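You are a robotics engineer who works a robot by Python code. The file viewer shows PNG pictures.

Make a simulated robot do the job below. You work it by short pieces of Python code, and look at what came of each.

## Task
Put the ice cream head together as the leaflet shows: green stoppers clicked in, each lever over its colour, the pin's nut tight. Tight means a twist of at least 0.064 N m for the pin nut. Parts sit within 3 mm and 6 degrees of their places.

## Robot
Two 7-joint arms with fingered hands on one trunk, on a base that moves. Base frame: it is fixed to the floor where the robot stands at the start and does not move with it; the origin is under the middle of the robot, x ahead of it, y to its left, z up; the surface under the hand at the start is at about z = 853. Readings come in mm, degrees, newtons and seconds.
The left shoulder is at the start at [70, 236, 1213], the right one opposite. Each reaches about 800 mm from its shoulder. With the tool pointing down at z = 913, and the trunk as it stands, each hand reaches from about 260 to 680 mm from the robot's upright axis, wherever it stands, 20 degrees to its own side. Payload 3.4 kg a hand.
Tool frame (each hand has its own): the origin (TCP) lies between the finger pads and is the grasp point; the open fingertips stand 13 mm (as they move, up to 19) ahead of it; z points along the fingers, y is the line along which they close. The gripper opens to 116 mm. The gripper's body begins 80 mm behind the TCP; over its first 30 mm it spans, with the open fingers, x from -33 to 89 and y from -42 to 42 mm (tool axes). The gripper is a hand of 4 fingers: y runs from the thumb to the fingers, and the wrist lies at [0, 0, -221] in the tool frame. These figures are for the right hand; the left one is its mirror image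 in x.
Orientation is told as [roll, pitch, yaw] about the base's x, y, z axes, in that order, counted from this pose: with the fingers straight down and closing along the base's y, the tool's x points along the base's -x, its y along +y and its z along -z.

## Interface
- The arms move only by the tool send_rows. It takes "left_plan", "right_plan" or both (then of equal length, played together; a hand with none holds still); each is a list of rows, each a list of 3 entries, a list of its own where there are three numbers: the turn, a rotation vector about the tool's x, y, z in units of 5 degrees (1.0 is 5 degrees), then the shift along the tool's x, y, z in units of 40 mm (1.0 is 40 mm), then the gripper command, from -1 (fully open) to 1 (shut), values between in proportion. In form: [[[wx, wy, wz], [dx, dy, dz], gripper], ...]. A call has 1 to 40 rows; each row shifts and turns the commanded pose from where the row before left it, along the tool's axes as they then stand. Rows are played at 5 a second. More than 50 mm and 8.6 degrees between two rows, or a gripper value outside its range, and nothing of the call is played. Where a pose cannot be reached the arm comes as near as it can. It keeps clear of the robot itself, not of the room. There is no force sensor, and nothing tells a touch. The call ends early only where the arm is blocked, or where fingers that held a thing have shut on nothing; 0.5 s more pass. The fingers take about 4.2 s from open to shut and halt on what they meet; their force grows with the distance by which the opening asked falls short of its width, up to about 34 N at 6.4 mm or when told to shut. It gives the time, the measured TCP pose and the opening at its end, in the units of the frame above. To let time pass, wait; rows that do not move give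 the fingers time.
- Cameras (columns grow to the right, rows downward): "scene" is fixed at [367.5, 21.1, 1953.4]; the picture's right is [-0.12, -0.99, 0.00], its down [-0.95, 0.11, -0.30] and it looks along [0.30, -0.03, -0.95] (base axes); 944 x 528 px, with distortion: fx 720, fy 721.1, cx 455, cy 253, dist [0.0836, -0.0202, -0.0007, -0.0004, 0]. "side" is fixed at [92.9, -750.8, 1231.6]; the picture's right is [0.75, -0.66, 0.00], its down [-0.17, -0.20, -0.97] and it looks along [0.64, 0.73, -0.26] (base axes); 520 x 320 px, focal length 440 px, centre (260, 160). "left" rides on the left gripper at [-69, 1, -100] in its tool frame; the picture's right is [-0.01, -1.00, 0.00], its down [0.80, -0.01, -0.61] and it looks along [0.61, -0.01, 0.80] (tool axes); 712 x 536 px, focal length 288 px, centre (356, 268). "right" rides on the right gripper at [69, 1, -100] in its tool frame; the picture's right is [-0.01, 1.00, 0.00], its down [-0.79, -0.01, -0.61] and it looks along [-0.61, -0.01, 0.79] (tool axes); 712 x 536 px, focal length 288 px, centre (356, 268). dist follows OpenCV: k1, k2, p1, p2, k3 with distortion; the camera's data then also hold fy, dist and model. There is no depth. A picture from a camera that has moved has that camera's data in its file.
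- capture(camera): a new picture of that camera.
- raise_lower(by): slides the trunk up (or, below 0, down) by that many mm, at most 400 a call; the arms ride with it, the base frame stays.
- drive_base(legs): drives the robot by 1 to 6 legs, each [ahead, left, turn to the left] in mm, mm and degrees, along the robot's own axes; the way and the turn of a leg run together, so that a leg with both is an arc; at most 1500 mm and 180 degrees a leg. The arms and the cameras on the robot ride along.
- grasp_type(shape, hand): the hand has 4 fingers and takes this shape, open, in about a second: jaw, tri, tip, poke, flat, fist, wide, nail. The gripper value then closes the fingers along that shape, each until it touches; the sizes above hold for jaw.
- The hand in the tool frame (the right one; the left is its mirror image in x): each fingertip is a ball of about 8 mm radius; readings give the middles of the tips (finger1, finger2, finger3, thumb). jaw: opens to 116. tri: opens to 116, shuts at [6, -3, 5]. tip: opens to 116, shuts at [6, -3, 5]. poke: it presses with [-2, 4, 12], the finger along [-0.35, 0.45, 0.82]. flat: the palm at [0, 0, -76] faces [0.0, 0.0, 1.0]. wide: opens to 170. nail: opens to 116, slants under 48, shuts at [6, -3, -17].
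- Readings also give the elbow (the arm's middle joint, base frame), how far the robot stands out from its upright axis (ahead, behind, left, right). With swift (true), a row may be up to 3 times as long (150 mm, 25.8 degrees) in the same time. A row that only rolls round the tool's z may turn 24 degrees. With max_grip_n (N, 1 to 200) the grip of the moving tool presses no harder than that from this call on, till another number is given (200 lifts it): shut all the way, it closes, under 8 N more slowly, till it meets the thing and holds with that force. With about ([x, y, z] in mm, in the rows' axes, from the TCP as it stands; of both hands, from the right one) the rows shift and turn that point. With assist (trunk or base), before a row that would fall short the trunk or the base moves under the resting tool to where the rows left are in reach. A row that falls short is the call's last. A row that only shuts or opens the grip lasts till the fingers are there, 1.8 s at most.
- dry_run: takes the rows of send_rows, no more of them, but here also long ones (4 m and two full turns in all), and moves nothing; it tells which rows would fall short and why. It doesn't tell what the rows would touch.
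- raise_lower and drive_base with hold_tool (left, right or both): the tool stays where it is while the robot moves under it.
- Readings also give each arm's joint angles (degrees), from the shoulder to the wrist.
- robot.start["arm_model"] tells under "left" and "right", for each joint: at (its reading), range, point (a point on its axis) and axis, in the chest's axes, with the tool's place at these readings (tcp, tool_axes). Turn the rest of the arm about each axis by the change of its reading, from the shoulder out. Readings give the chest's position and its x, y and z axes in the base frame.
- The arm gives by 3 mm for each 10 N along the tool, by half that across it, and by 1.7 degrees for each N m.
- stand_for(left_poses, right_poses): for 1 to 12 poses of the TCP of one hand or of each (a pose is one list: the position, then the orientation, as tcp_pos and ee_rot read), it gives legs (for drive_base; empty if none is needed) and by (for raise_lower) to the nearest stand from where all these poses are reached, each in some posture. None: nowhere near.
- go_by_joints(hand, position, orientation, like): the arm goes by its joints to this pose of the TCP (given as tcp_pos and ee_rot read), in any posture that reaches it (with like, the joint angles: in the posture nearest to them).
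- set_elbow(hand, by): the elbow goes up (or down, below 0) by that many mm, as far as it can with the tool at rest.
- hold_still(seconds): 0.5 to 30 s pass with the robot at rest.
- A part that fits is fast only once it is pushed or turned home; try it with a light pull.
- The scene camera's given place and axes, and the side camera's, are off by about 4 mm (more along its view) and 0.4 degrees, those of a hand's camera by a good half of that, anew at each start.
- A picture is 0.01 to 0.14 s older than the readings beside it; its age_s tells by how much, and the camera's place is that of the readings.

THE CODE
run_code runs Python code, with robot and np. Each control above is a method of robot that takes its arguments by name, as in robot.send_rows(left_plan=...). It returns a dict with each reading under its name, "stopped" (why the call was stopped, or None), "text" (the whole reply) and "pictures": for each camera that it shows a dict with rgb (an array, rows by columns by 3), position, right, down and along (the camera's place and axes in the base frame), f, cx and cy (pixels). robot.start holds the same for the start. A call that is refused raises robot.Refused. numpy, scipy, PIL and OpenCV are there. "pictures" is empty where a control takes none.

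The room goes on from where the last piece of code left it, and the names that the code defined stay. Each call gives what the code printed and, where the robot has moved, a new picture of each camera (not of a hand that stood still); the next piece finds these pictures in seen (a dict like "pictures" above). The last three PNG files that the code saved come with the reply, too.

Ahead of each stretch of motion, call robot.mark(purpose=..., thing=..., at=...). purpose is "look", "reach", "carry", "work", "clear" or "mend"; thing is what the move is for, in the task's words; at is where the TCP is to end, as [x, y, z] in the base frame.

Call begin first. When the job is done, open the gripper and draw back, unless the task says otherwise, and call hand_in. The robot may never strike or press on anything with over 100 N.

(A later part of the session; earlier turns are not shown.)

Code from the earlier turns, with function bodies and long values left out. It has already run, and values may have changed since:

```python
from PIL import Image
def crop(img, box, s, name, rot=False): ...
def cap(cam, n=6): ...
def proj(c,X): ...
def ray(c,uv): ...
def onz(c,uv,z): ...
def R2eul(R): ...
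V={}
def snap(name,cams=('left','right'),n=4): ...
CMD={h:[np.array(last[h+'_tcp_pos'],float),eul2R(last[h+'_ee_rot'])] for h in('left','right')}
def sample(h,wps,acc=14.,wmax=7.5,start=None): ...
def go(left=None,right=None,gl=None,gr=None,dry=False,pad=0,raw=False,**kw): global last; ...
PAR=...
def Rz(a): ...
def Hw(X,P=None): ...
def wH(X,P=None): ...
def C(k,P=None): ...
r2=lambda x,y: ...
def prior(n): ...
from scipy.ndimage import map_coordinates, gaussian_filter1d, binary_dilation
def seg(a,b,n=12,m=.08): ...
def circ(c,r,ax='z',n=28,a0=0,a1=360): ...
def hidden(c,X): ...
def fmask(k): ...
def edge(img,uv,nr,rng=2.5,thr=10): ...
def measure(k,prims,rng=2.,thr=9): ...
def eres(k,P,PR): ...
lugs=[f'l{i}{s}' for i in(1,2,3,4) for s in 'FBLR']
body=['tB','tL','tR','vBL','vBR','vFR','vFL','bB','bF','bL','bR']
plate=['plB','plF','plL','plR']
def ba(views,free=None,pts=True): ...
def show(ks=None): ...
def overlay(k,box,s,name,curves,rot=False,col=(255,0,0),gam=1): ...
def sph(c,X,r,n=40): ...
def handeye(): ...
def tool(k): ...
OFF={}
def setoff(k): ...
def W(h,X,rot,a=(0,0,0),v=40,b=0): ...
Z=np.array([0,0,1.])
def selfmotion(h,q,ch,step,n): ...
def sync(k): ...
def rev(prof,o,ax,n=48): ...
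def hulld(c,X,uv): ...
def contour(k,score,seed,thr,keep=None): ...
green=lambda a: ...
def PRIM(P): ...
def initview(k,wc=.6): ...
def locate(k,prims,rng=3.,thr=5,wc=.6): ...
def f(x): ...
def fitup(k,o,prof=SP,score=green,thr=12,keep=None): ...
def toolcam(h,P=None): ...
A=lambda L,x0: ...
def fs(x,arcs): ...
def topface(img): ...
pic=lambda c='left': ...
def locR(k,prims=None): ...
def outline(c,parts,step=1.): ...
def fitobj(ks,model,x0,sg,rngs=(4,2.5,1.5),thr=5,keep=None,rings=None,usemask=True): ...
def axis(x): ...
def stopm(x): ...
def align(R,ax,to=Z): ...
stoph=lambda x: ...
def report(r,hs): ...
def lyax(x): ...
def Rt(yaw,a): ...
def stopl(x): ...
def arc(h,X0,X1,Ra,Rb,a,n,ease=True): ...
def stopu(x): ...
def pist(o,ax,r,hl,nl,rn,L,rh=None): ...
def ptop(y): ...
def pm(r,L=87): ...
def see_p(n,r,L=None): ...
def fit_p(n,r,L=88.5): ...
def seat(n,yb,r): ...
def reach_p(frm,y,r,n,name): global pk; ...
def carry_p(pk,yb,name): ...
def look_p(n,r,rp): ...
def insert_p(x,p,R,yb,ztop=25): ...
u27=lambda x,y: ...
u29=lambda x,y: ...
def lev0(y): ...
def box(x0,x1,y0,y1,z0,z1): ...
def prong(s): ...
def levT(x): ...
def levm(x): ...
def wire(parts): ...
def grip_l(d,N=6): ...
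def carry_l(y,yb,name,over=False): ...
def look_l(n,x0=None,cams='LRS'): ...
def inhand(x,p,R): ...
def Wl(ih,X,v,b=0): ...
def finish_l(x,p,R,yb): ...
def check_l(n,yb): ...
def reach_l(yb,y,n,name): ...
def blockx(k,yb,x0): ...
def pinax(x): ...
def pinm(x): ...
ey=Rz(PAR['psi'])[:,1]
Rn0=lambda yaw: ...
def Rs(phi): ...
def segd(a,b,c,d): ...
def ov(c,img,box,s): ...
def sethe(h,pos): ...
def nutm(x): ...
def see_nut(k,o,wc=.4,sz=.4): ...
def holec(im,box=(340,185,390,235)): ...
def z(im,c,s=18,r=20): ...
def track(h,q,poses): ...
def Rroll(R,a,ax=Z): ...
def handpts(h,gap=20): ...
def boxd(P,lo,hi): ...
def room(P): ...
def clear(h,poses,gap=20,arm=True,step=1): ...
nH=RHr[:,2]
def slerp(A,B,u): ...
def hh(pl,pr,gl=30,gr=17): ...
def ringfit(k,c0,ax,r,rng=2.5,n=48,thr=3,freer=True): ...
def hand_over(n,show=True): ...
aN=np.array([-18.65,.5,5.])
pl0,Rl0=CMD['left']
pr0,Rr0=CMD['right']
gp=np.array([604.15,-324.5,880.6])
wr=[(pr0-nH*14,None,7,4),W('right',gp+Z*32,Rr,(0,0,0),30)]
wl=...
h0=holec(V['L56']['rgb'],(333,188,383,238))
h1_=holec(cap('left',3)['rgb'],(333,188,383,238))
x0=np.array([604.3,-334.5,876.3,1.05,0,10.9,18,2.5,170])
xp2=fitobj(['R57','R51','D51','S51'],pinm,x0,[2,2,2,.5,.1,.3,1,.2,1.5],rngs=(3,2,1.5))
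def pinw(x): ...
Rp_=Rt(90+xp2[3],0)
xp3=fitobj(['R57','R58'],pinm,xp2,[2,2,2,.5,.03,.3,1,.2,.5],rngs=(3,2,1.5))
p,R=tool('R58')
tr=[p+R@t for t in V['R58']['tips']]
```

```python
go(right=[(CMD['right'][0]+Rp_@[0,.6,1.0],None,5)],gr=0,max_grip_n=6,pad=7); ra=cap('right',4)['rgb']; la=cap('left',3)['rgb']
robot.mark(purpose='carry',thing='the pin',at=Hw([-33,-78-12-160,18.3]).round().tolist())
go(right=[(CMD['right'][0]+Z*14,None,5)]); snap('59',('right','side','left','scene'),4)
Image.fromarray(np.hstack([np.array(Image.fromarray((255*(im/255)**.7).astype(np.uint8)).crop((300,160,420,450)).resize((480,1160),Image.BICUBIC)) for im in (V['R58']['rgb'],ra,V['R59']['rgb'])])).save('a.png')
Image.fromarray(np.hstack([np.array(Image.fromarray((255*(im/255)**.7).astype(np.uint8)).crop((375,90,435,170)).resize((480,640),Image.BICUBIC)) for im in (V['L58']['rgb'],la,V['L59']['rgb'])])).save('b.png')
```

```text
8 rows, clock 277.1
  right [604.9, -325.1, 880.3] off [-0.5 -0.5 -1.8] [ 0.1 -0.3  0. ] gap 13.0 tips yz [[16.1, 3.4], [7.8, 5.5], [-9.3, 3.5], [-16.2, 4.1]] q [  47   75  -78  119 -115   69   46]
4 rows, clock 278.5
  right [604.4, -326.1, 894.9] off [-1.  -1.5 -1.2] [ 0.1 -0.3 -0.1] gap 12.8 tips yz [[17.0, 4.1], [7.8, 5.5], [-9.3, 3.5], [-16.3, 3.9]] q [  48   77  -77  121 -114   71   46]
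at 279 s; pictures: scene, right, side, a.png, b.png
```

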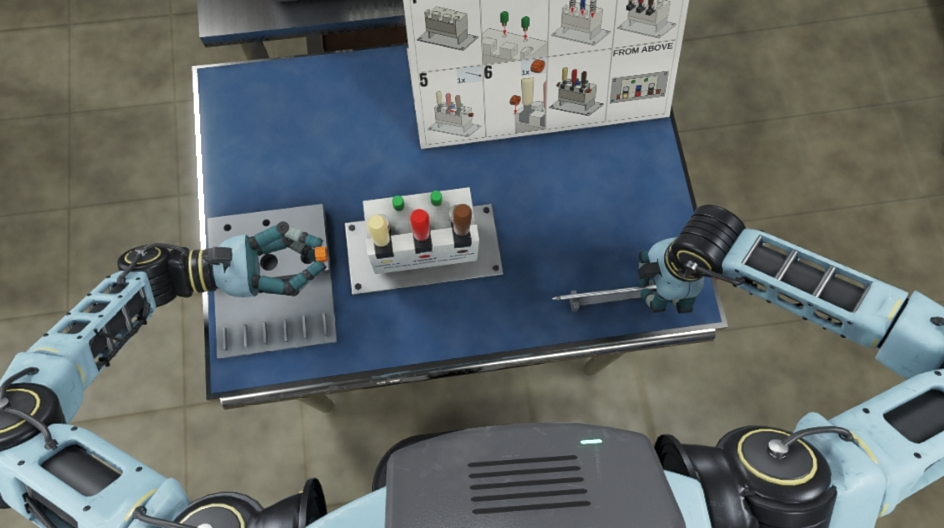

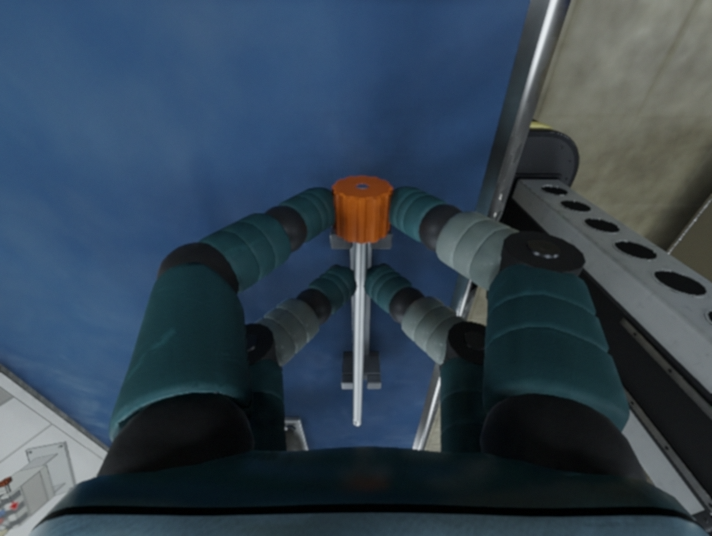

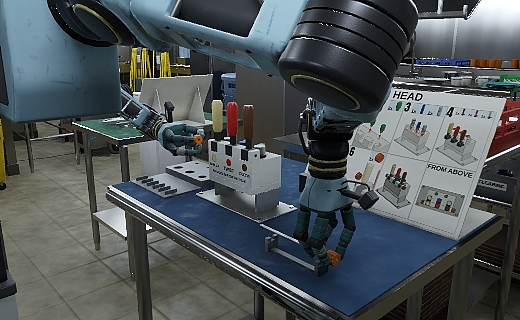

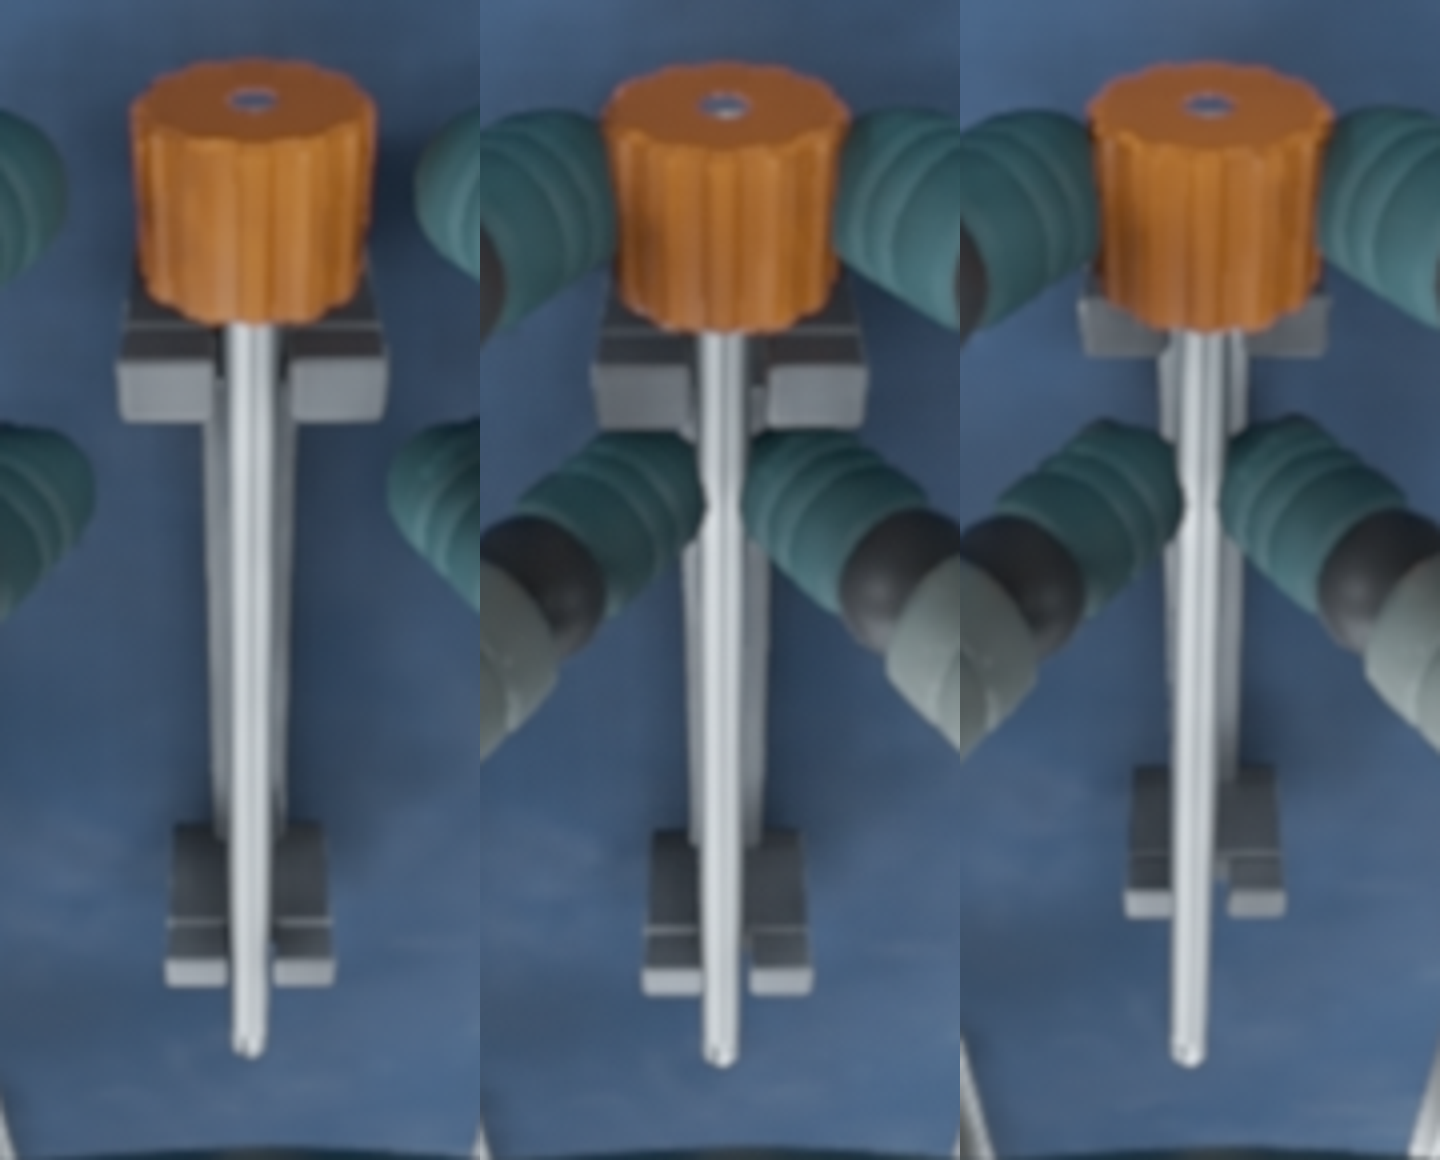

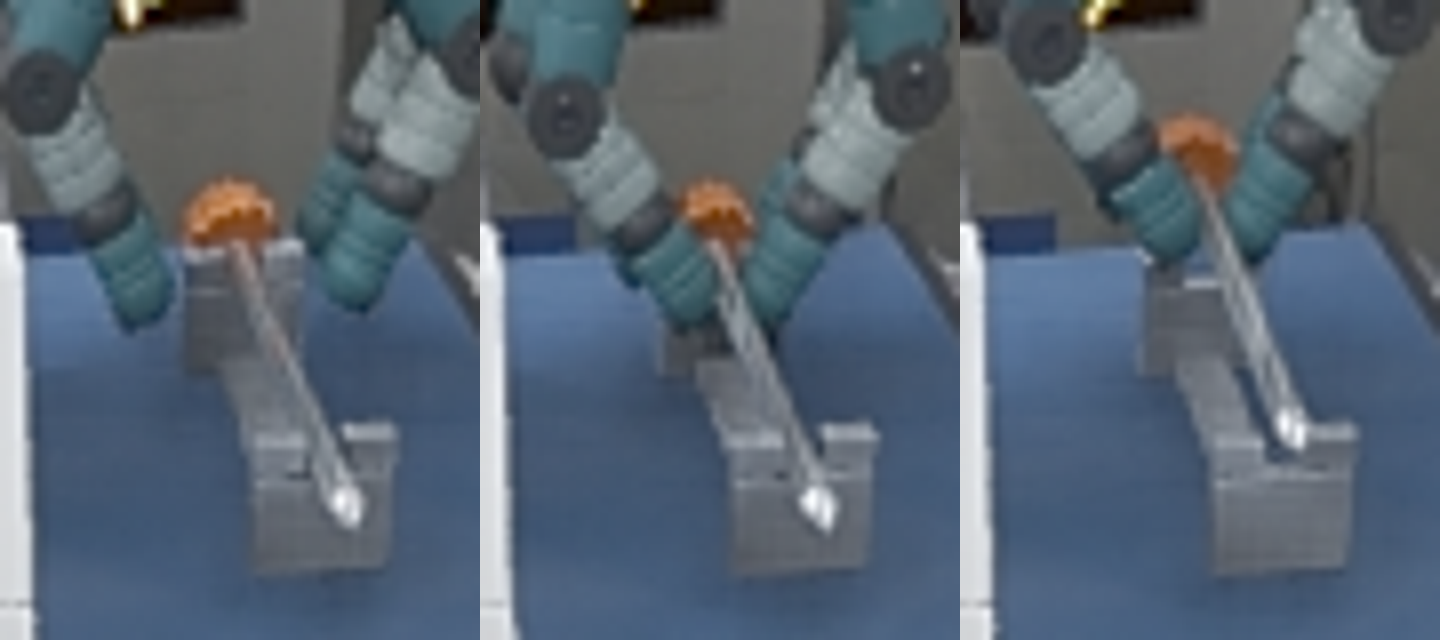

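```python
def pin_inhand(im,zs=4.2):
    tc=toolcam('right'); g=im.mean(2); pts=[]
    for r in list(range(395,420,2))+list(range(310,345,3))+list(range(250,262,3)):
        row=g[r,340:380]; d=np.gradient(row); j=np.argmax(np.convolve(row,np.ones(7),'same'))
        def pk(lo,hi,s):
            i=lo+np.argmax(s*d[lo:hi]); a,b,c=s*d[i-1:i+2]; return i+.5*(a-c)/(a-2*b+c)
        a,b=pk(j-8,j-2,1),pk(j+2,j+9,-1); pts.append(np.r_[onz(tc,(340+(a+b)/2+.5,r+.5),zs),b-a])
    pts=np.array(pts)
    m=(im[170:200,320:400,0]-im[170:200,320:400,2]).clip(0,40)[8:16]; cx=(m*np.arange(320,400)).sum()/m.sum()+.5
    hd=onz(tc,(cx,186.5),zs); tipp=pts[:13,:3].mean(0); ax=(tipp-hd)/np.linalg.norm(tipp-hd)
    print('head end',hd,'near tip',tipp,'mid',pts[13:25,:3].mean(0),'width px',pts[:13,3].mean()); return hd+18*ax,ax
po,pa=pin_inhand(V['R59']['rgb']); ptip=po+169.5*pa; print(po,pa,ptip)
Rpin=align(Rp_,Rp_@pa,ey); print(R2eul(Rpin))
Wp=lambda y,v=5,b=0,dx=0,dz=0:W('right',Hw([-33+dx,y,13.3+dz]),Rpin,ptip,v,b)
OFF['right']=(np.array([-1.1,-.3,-1.1]),OFF['right'][1])
wr=[(CMD['right'][0]+[8,0,30],None,12,15),Wp(-110,20,12),Wp(-90,10)]
clear('right',sample('right',wr+[Wp(42,20)]),17)
go(right=wr+[Wp(42,20)],dry=True)
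```

```text
head end [27.51  0.18  4.2 ] near tip [-131.5    -2.96    4.2 ] mid [-48.08  -1.38   4.2 ] width px 7.8404347937699255
[ 9.51 -0.18  4.2 ] [-1.   -0.02  0.  ] [-159.96   -3.52    4.2 ]
[ 0.    0.   92.11]
right 20 {'head': (11, 19, 24), 'tops': (20, 19, 26), 'levers': (19, 19, 34), 'table': (35, 0, 8), 'tray': (262, 19, 24), 'stand': (0, 0, 0), 'board': (208, 12, 12)}
   q end [  91.   31. -102.  102.  -92.   79.   70.] min margin (22, np.float64(0.0))
20 rows every row is in reach
right fingertips at the last pose, as now bent (base frame): [[670.0, -118.0, 992.0], [678.0, -80.0, 991.0], [695.0, -79.0, 992.0], [703.0, -117.0, 992.0]]
at 279 s; pictures: scene, side
```

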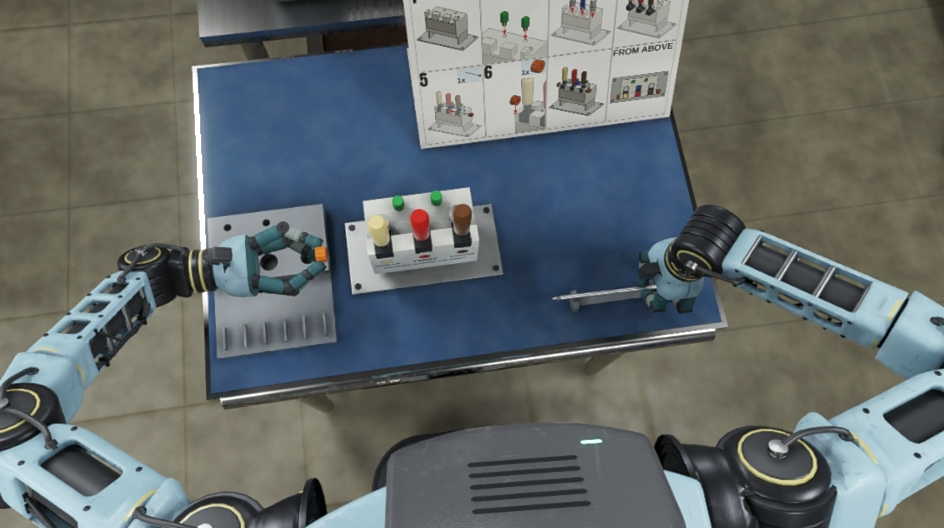

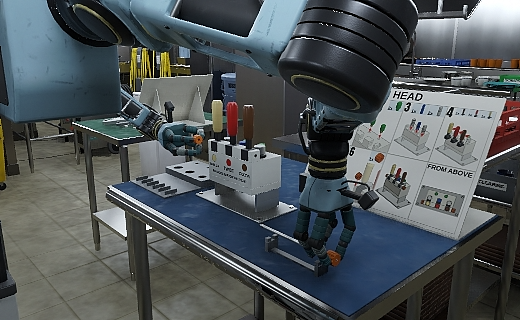

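```python
wr=[(CMD['right'][0]+[8,0,30],None,12,15),Wp(-114,18,12),Wp(-94,9)]
go(right=wr)
snap('60',('right','side','left','scene'),4)
initview('R60',.4); setoff('R60')
po,pa=pin_inhand(V['R60']['rgb']); print(po,pa)
crop(255*(V['R60']['rgb']/255)**.8,(290,370,430,460),9,'a.png')
crop(255*(V['D60']['rgb']/255)**.8,(220,120,360,200),9,'b.png')
crop(255*(V['S60']['rgb']/255)**.8,(440,190,640,280),7,'c.png')
```

```text
13 rows, clock 281.5
  right [689.4, -234.5, 995.8] off [-0.5 -0.2 -0.7] [-0.1 -0.3 -0. ] gap 12.8 tips yz [[17.0, 4.1], [7.8, 5.5], [-9.3, 3.5], [-16.3, 3.9]] q [  65   55  -73  112 -104   92   52]
R60 tool [ 689.13 -235.27  995.01] [-0.03  0.23 92.04] minus cmd [-0.76 -1.   -1.49] [-0.28 -0.35 -0.21]
head end [27.51  0.07  4.2 ] near tip [-131.49   -3.16    4.2 ] mid [-48.08  -1.42   4.2 ] width px 6.650203430842674
[ 9.51 -0.29  4.2 ] [-1.   -0.02 -0.  ]
at 282 s; pictures: scene, right, side, a.png, b.png, c.png
```

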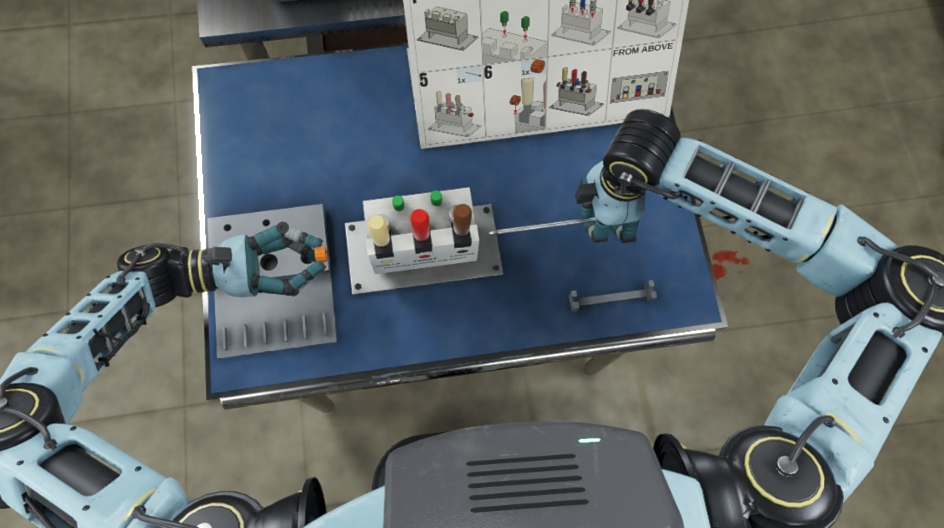

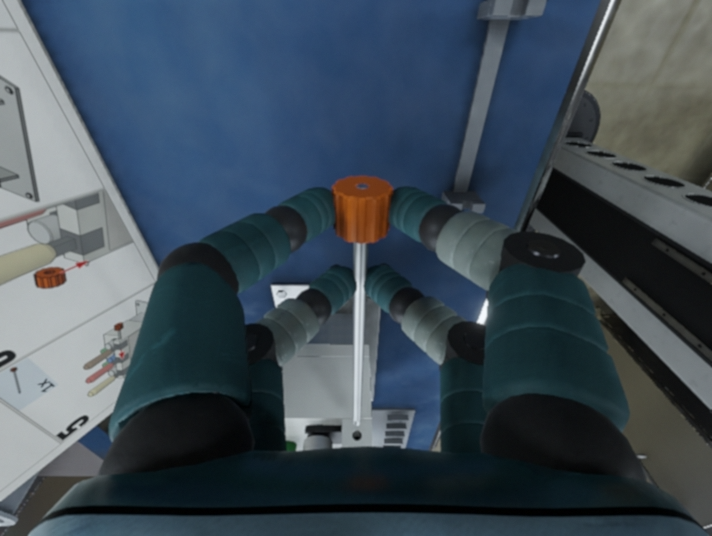

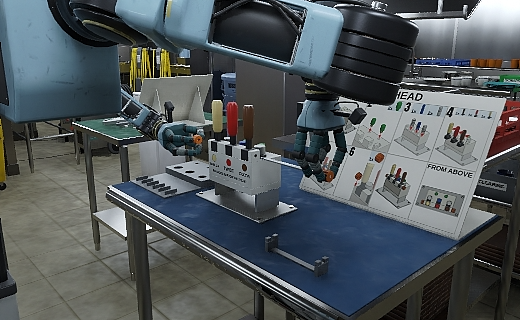

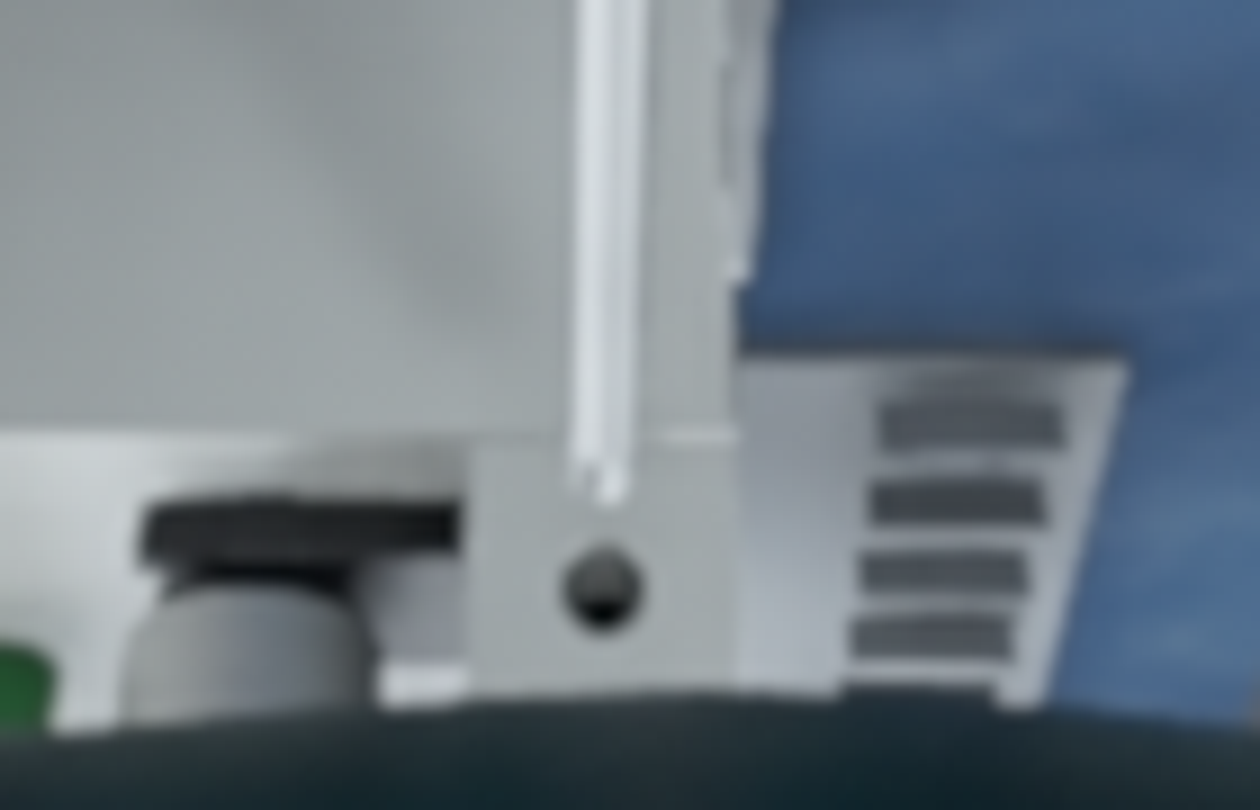

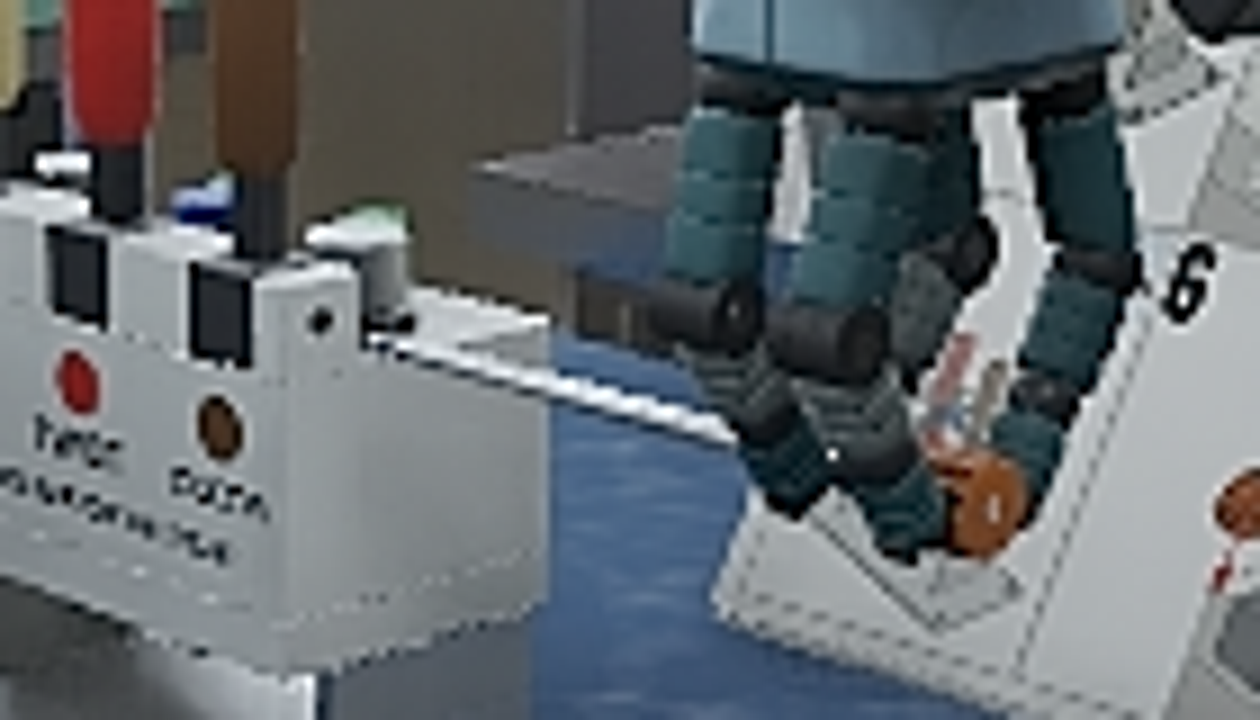

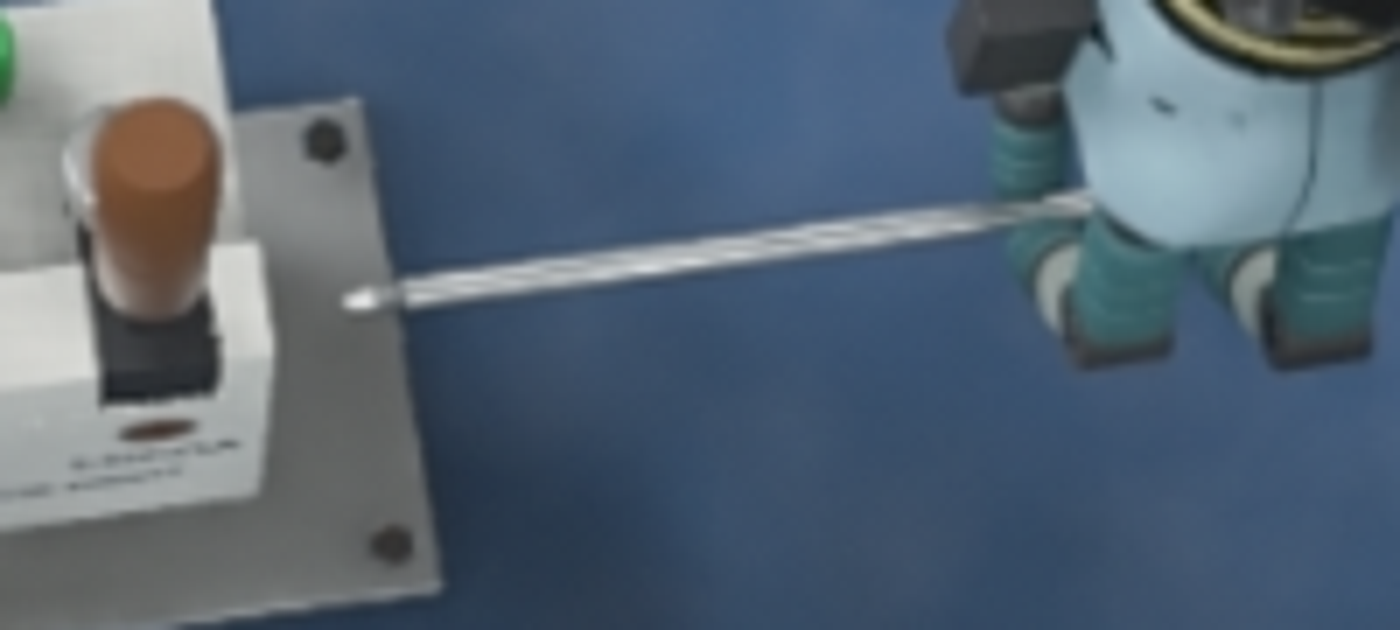

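```python
def onplane(c,uv,P0,n):
    o,d=ray(c,uv); return o+d*((P0-o)@n)/(d@n)
p,R=tool('R60'); hole=onplane(C('R60'),(357.0,435.3),Hw([0,-78,0]),ey); print('hole seen',wH(hole))
ptip=po+169.5*pa; print('pin head/tip in head',wH(p+R@po),wH(p+R@ptip))
tc=toolcam('right'); print('pred tip rows',proj(tc,ptip+[0,0,-1.2]),proj(tc,ptip-6.5*pa+[0,0,-3]))
locate('R60',['pinR','tR','vFR','vBR','bR','plR','plB'],wc=.4); setoff('R60'); p,R=tool('R60'); print('pin head/tip in head',wH(p+R@po),wH(p+R@ptip), wH(onplane(C('R60'),(357.0,435.3),Hw([0,-78,0]),ey)))
# side and scene: centre line of the shaft
def cline(k,ys,dirv):
    c=C(k); g=c['rgb'].mean(2)-V[k[0]+'57']['rgb'].mean(2)*0; out=[]
    for y in ys:
        t=np.linspace(-7,7,57); pr=np.mean([map_coordinates(g,(proj(c,np.array([Hw(np.array([-33,yy,13.3])+s*np.array(dirv)) for s in t]))-.5).T[::-1],order=1) for yy in np.linspace(y-8,y+8,17)],0)
        w=np.clip(pr-max(pr[0],pr[-1]),0,None); w=np.minimum(w,.5*w.max()); out.append((w*t).sum()/w.sum())
    return np.round(out,2)
print('side dz',cline('D60',[-110,-130,-150,-170,-190],[0,0,1]),'hole',wH(onplane(C('D60'),(220+320/9,120+319/9),Hw([0,-78,0]),ey)))
print('scene dx',cline('S60',[-115,-135,-155,-175,-195],[1,0,0]))
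L=[np.array([Hw([-33,y,13.3]) for y in np.arange(-270,-77,4)]),circ([0,0,0],3.65,'y')@Rz(PAR['psi']).T+Hw([-33,-78,13.3])]
overlay('D60',(220,120,360,200),9,'a.png',L); overlay('R60',(290,370,430,460),9,'b.png',L+rev([(3,163),(1.2,169.5)],p+R@po,R@pa))
crop(255*(V['S54']['rgb']/255)**.8,(480,170,680,310),6,'c.png')
```

```text
hole seen [-32.51 -78.    11.42]
pin head/tip in head [ -32.57 -264.22   12.95] [-32.24 -94.72  12.26]
pred tip rows [356.81 428.26] [356.9  426.79]
R60 43 edge pts, px 0.33 [-0.01  1.44 -1.14  0.17  0.    0.01]
R60 tool [ 688.85 -235.47  996.21] [-0.04  0.07 92.04] minus cmd [-1.04 -1.2  -0.29] [-0.11 -0.35 -0.21]
pin head/tip in head [ -32.85 -264.4    14.12] [-32.53 -94.9   13.93] [-32.81 -78.    13.06]
side dz [0.62 1.03 1.39 1.49 1.8 ] hole [-33.37 -78.    14.12]
scene dx [0.4  0.38 0.27 0.27 0.43]
at 282 s; pictures: a.png, b.png, c.png
```

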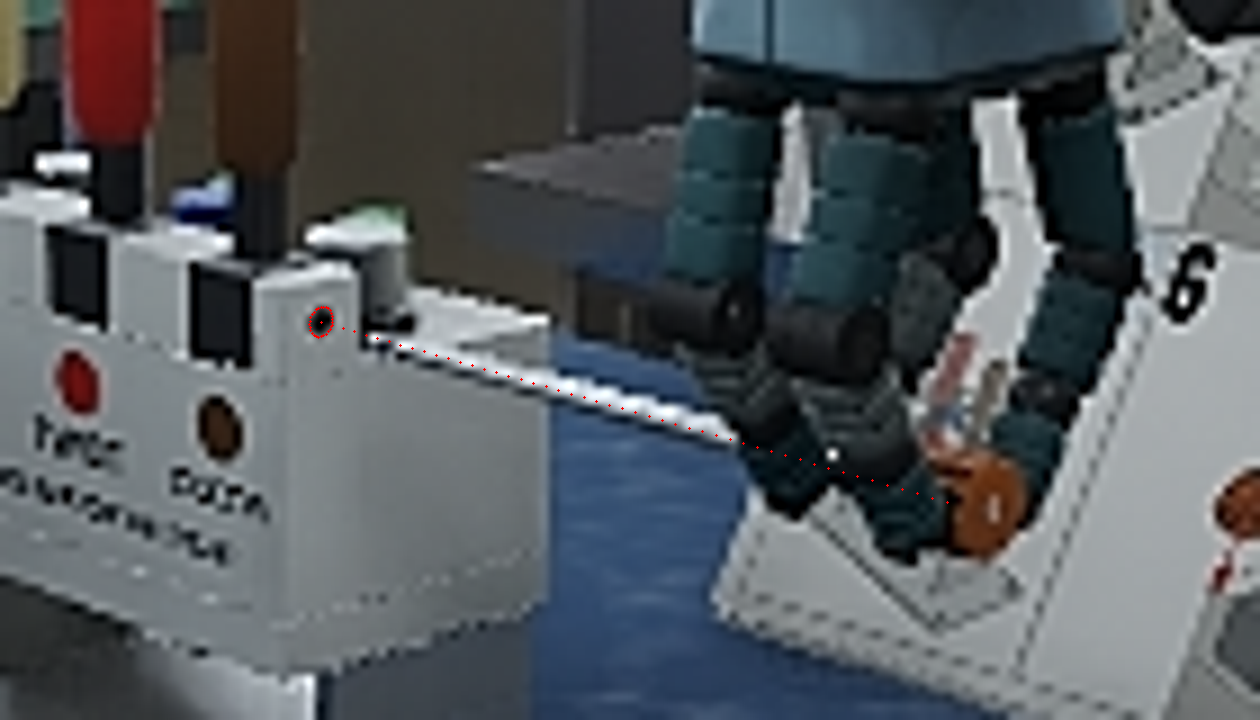

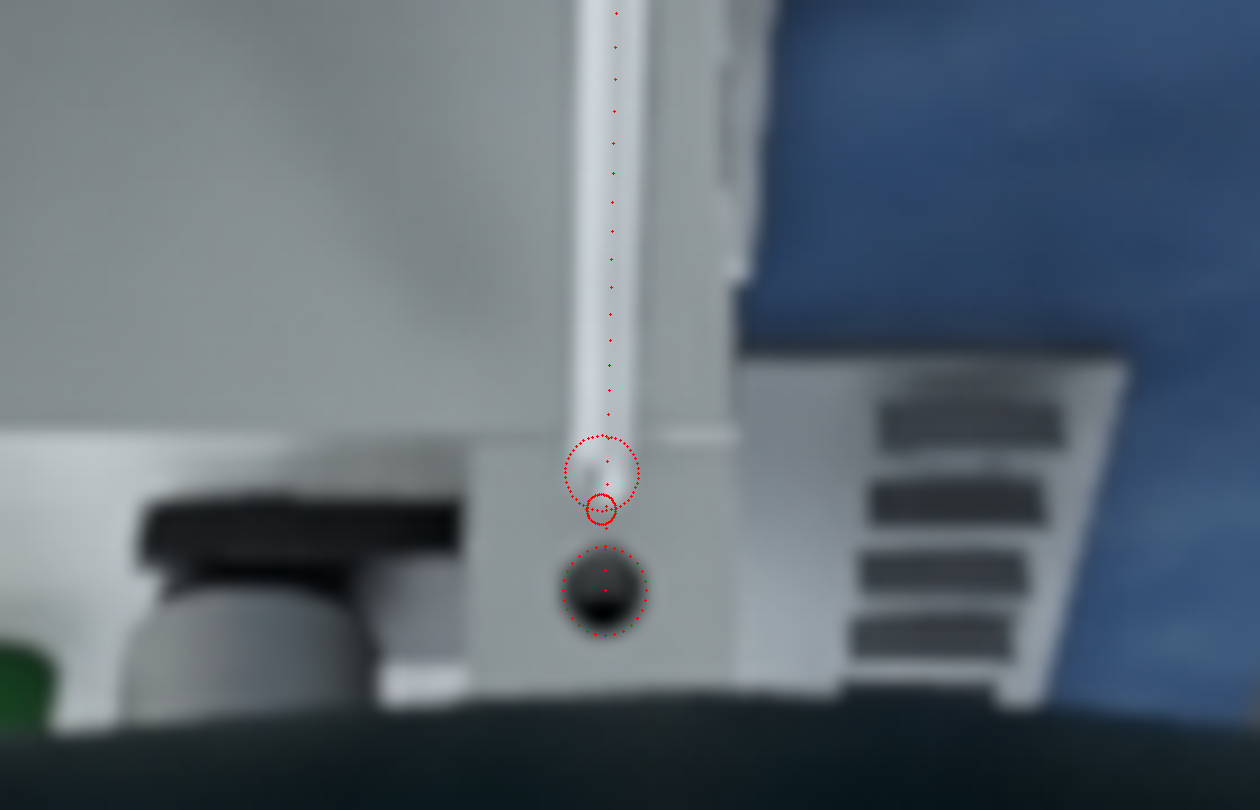

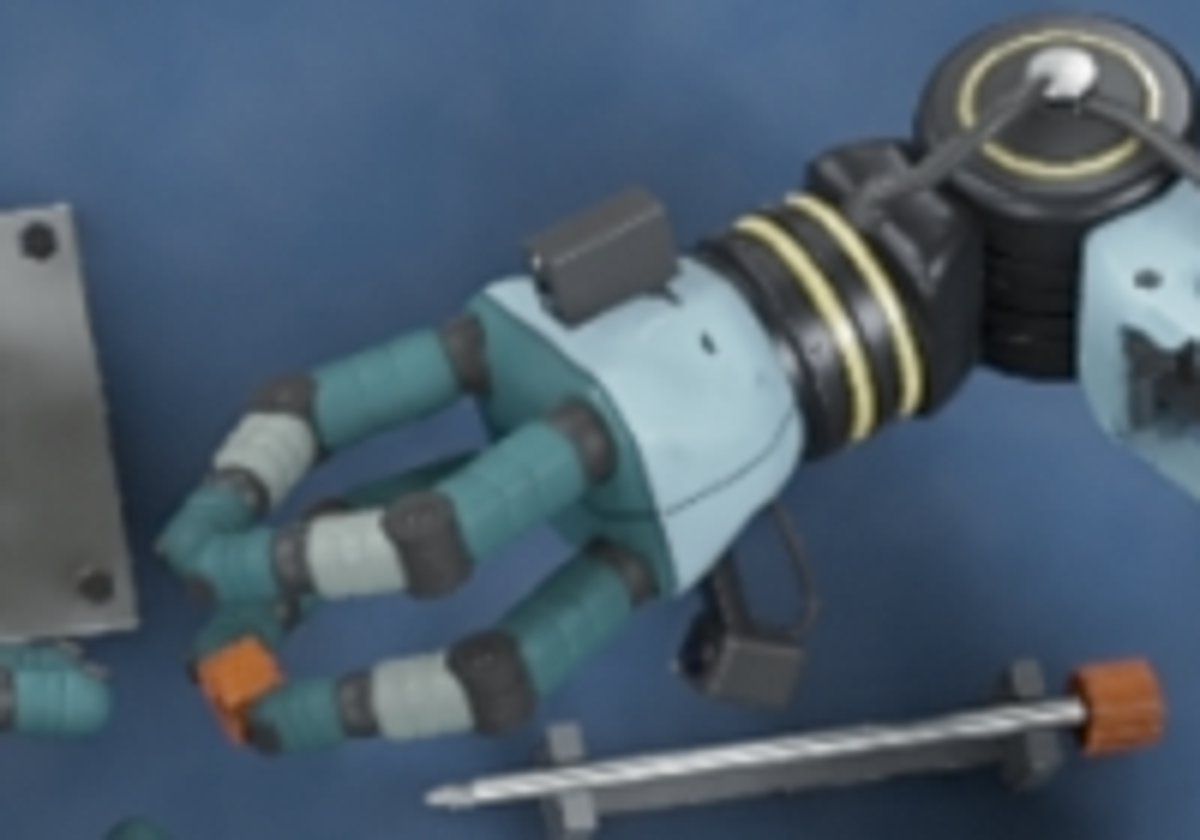

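```python
ptip=ptip+[0,0,.8]; pa2=(ptip-po)/np.linalg.norm(ptip-po); Rpin=align(Rp_,Rp_@pa2,ey)
Wp=lambda y,v=5,b=0,dx=0,dz=0:W('right',Hw([-32.9+dx,y,13.2+dz]),Rpin,ptip,v,b)
def knob(im):
    m=(im[165:255,320:405,0]-im[165:255,320:405,2]-15).clip(0,25); yy,xx=np.mgrid[165:255,320:405]; return np.round([(m*xx).sum()/m.sum(),(m*yy).sum()/m.sum()],2)
k0=knob(V['R60']['rgb'])
robot.mark(purpose='work',thing='the pin',at=Wp(25)[0].round().tolist())
go(right=[Wp(-85,4,2),Wp(-52,3)]); snap('61',('right','left'),3); k1=knob(V['R61']['rgb']); print(k0,k1)
crop(255*(V['R61']['rgb']/255)**.8,(260,340,460,460),6,'a.png')
Image.fromarray(np.hstack([np.array(Image.fromarray(V[k]['rgb'].astype(np.uint8)).crop((260,0,410,180)).resize((675,810),Image.BICUBIC)) for k in('L60','L61')])).save('b.png')
```

```text
14 rows, clock 284.7
  right [688.7, -190.8, 995.8] off [-0.4  0.6  0.2] [ 0.  -0.  -0.2] gap 12.9 tips yz [[17.0, 4.1], [7.8, 5.5], [-8.4, 5.3], [-16.3, 3.9]] q [  66   48  -74  110 -105   93   57]
[361.69 208.43] [361.57 208.52]
at 285 s; pictures: scene, right, side, a.png, b.png
```

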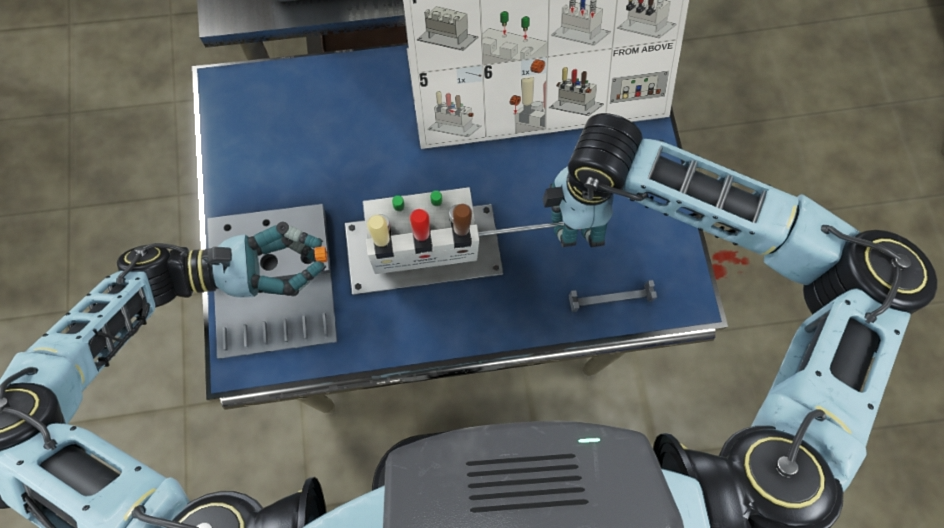

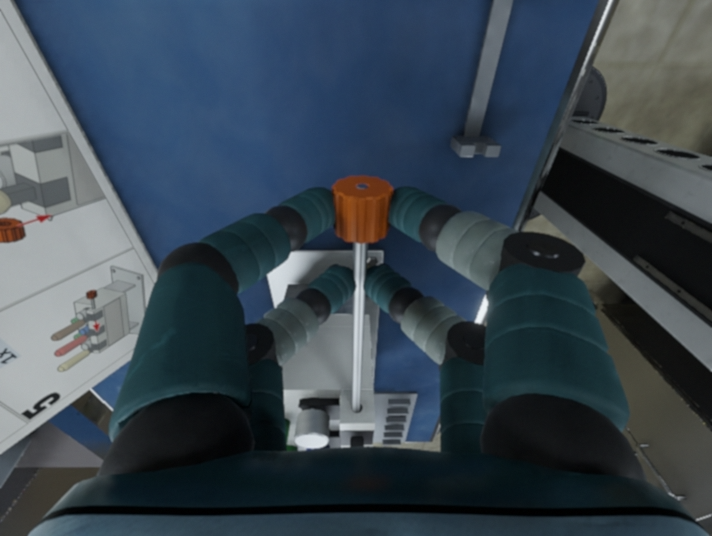

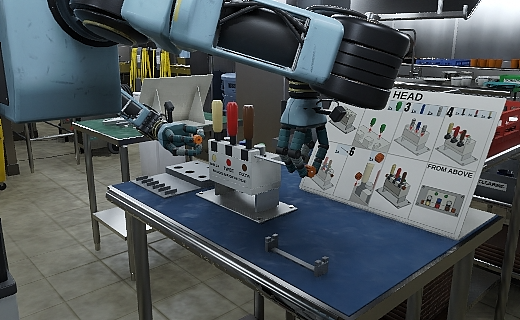

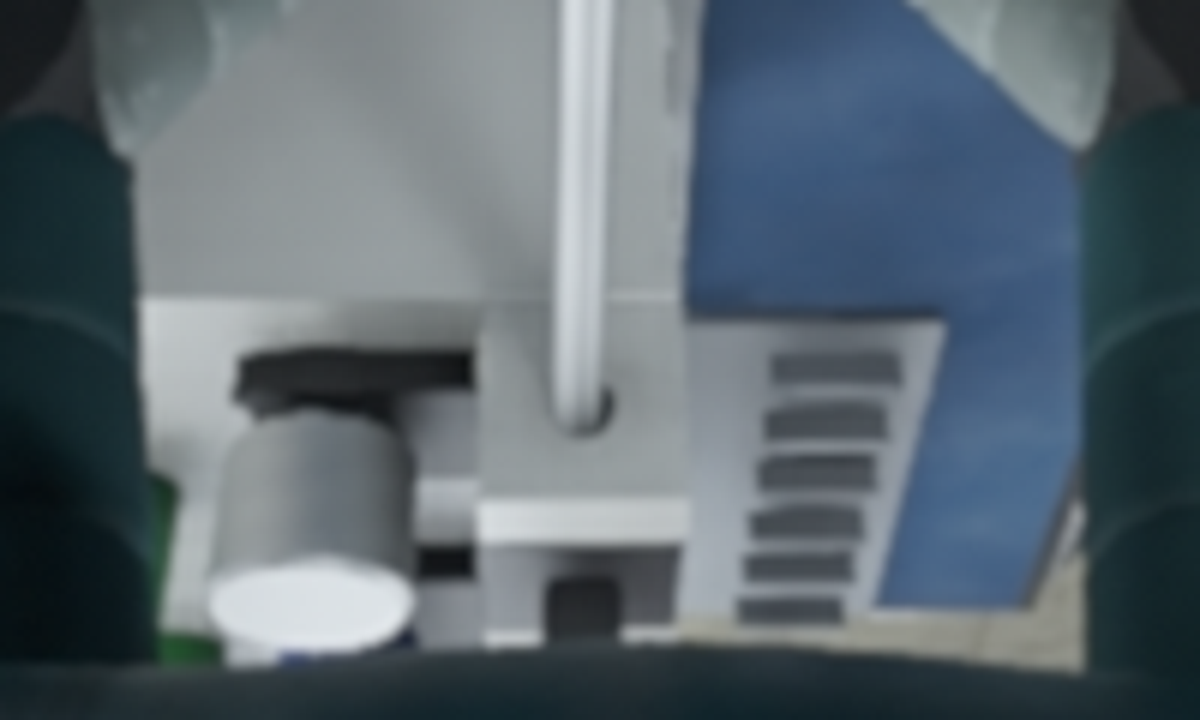

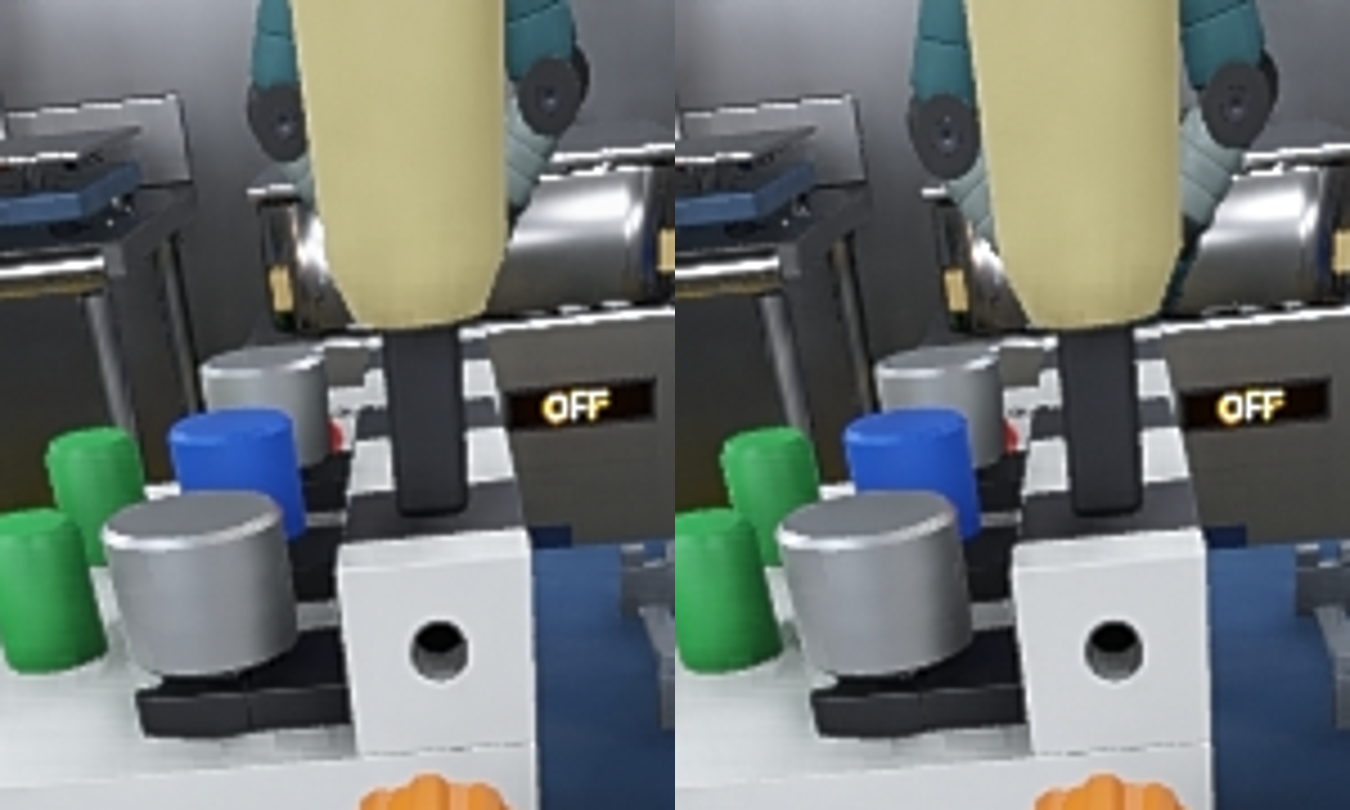

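```python
go(right=[Wp(-40,4,3,dx=-.5),Wp(25,4.5,dx=-.5)]); snap('62',('right','left','side','scene'),3); k1=knob(V['R62']['rgb']); print(k0,k1)
crop(255*(V['R62']['rgb']/255)**.8,(230,150,490,460),3.5,'a.png')
crop(255*(V['D62']['rgb']/255)**.8,(190,70,330,200),7,'b.png')
locate('R62',['tR','vFR','vBR','bR','plR','plB','plF','l4F','l4B','l4R','l1F','l1B','l1R'],wc=.4); setoff('R62'); p,R=tool('R62'); print('pin head in head',wH(p+R@po))
```

```text
18 rows, clock 289.1
  right [685.8, -114.9, 995.1] off [-1.5 -0.5 -0.5] [ 0.  -0.  -0.2] gap 12.9 tips yz [[17.0, 4.1], [7.8, 5.5], [-9.2, 5.1], [-16.3, 3.9]] q [  67   34  -75  106 -107   96   66]
[361.69 208.43] [361.67 208.23]
R62 53 edge pts, px 0.49 [0.12 1.06 0.21 0.05 0.1  0.02]
R62 tool [ 685.77 -115.44  995.  ] [ 0.24 -0.41 91.99] minus cmd [-1.5  -1.02 -0.64] [ 0.02 -0.09 -0.37]
pin head in head [ -33.9  -144.31   12.83]
at 289 s; pictures: scene, right, side, a.png, b.png
```

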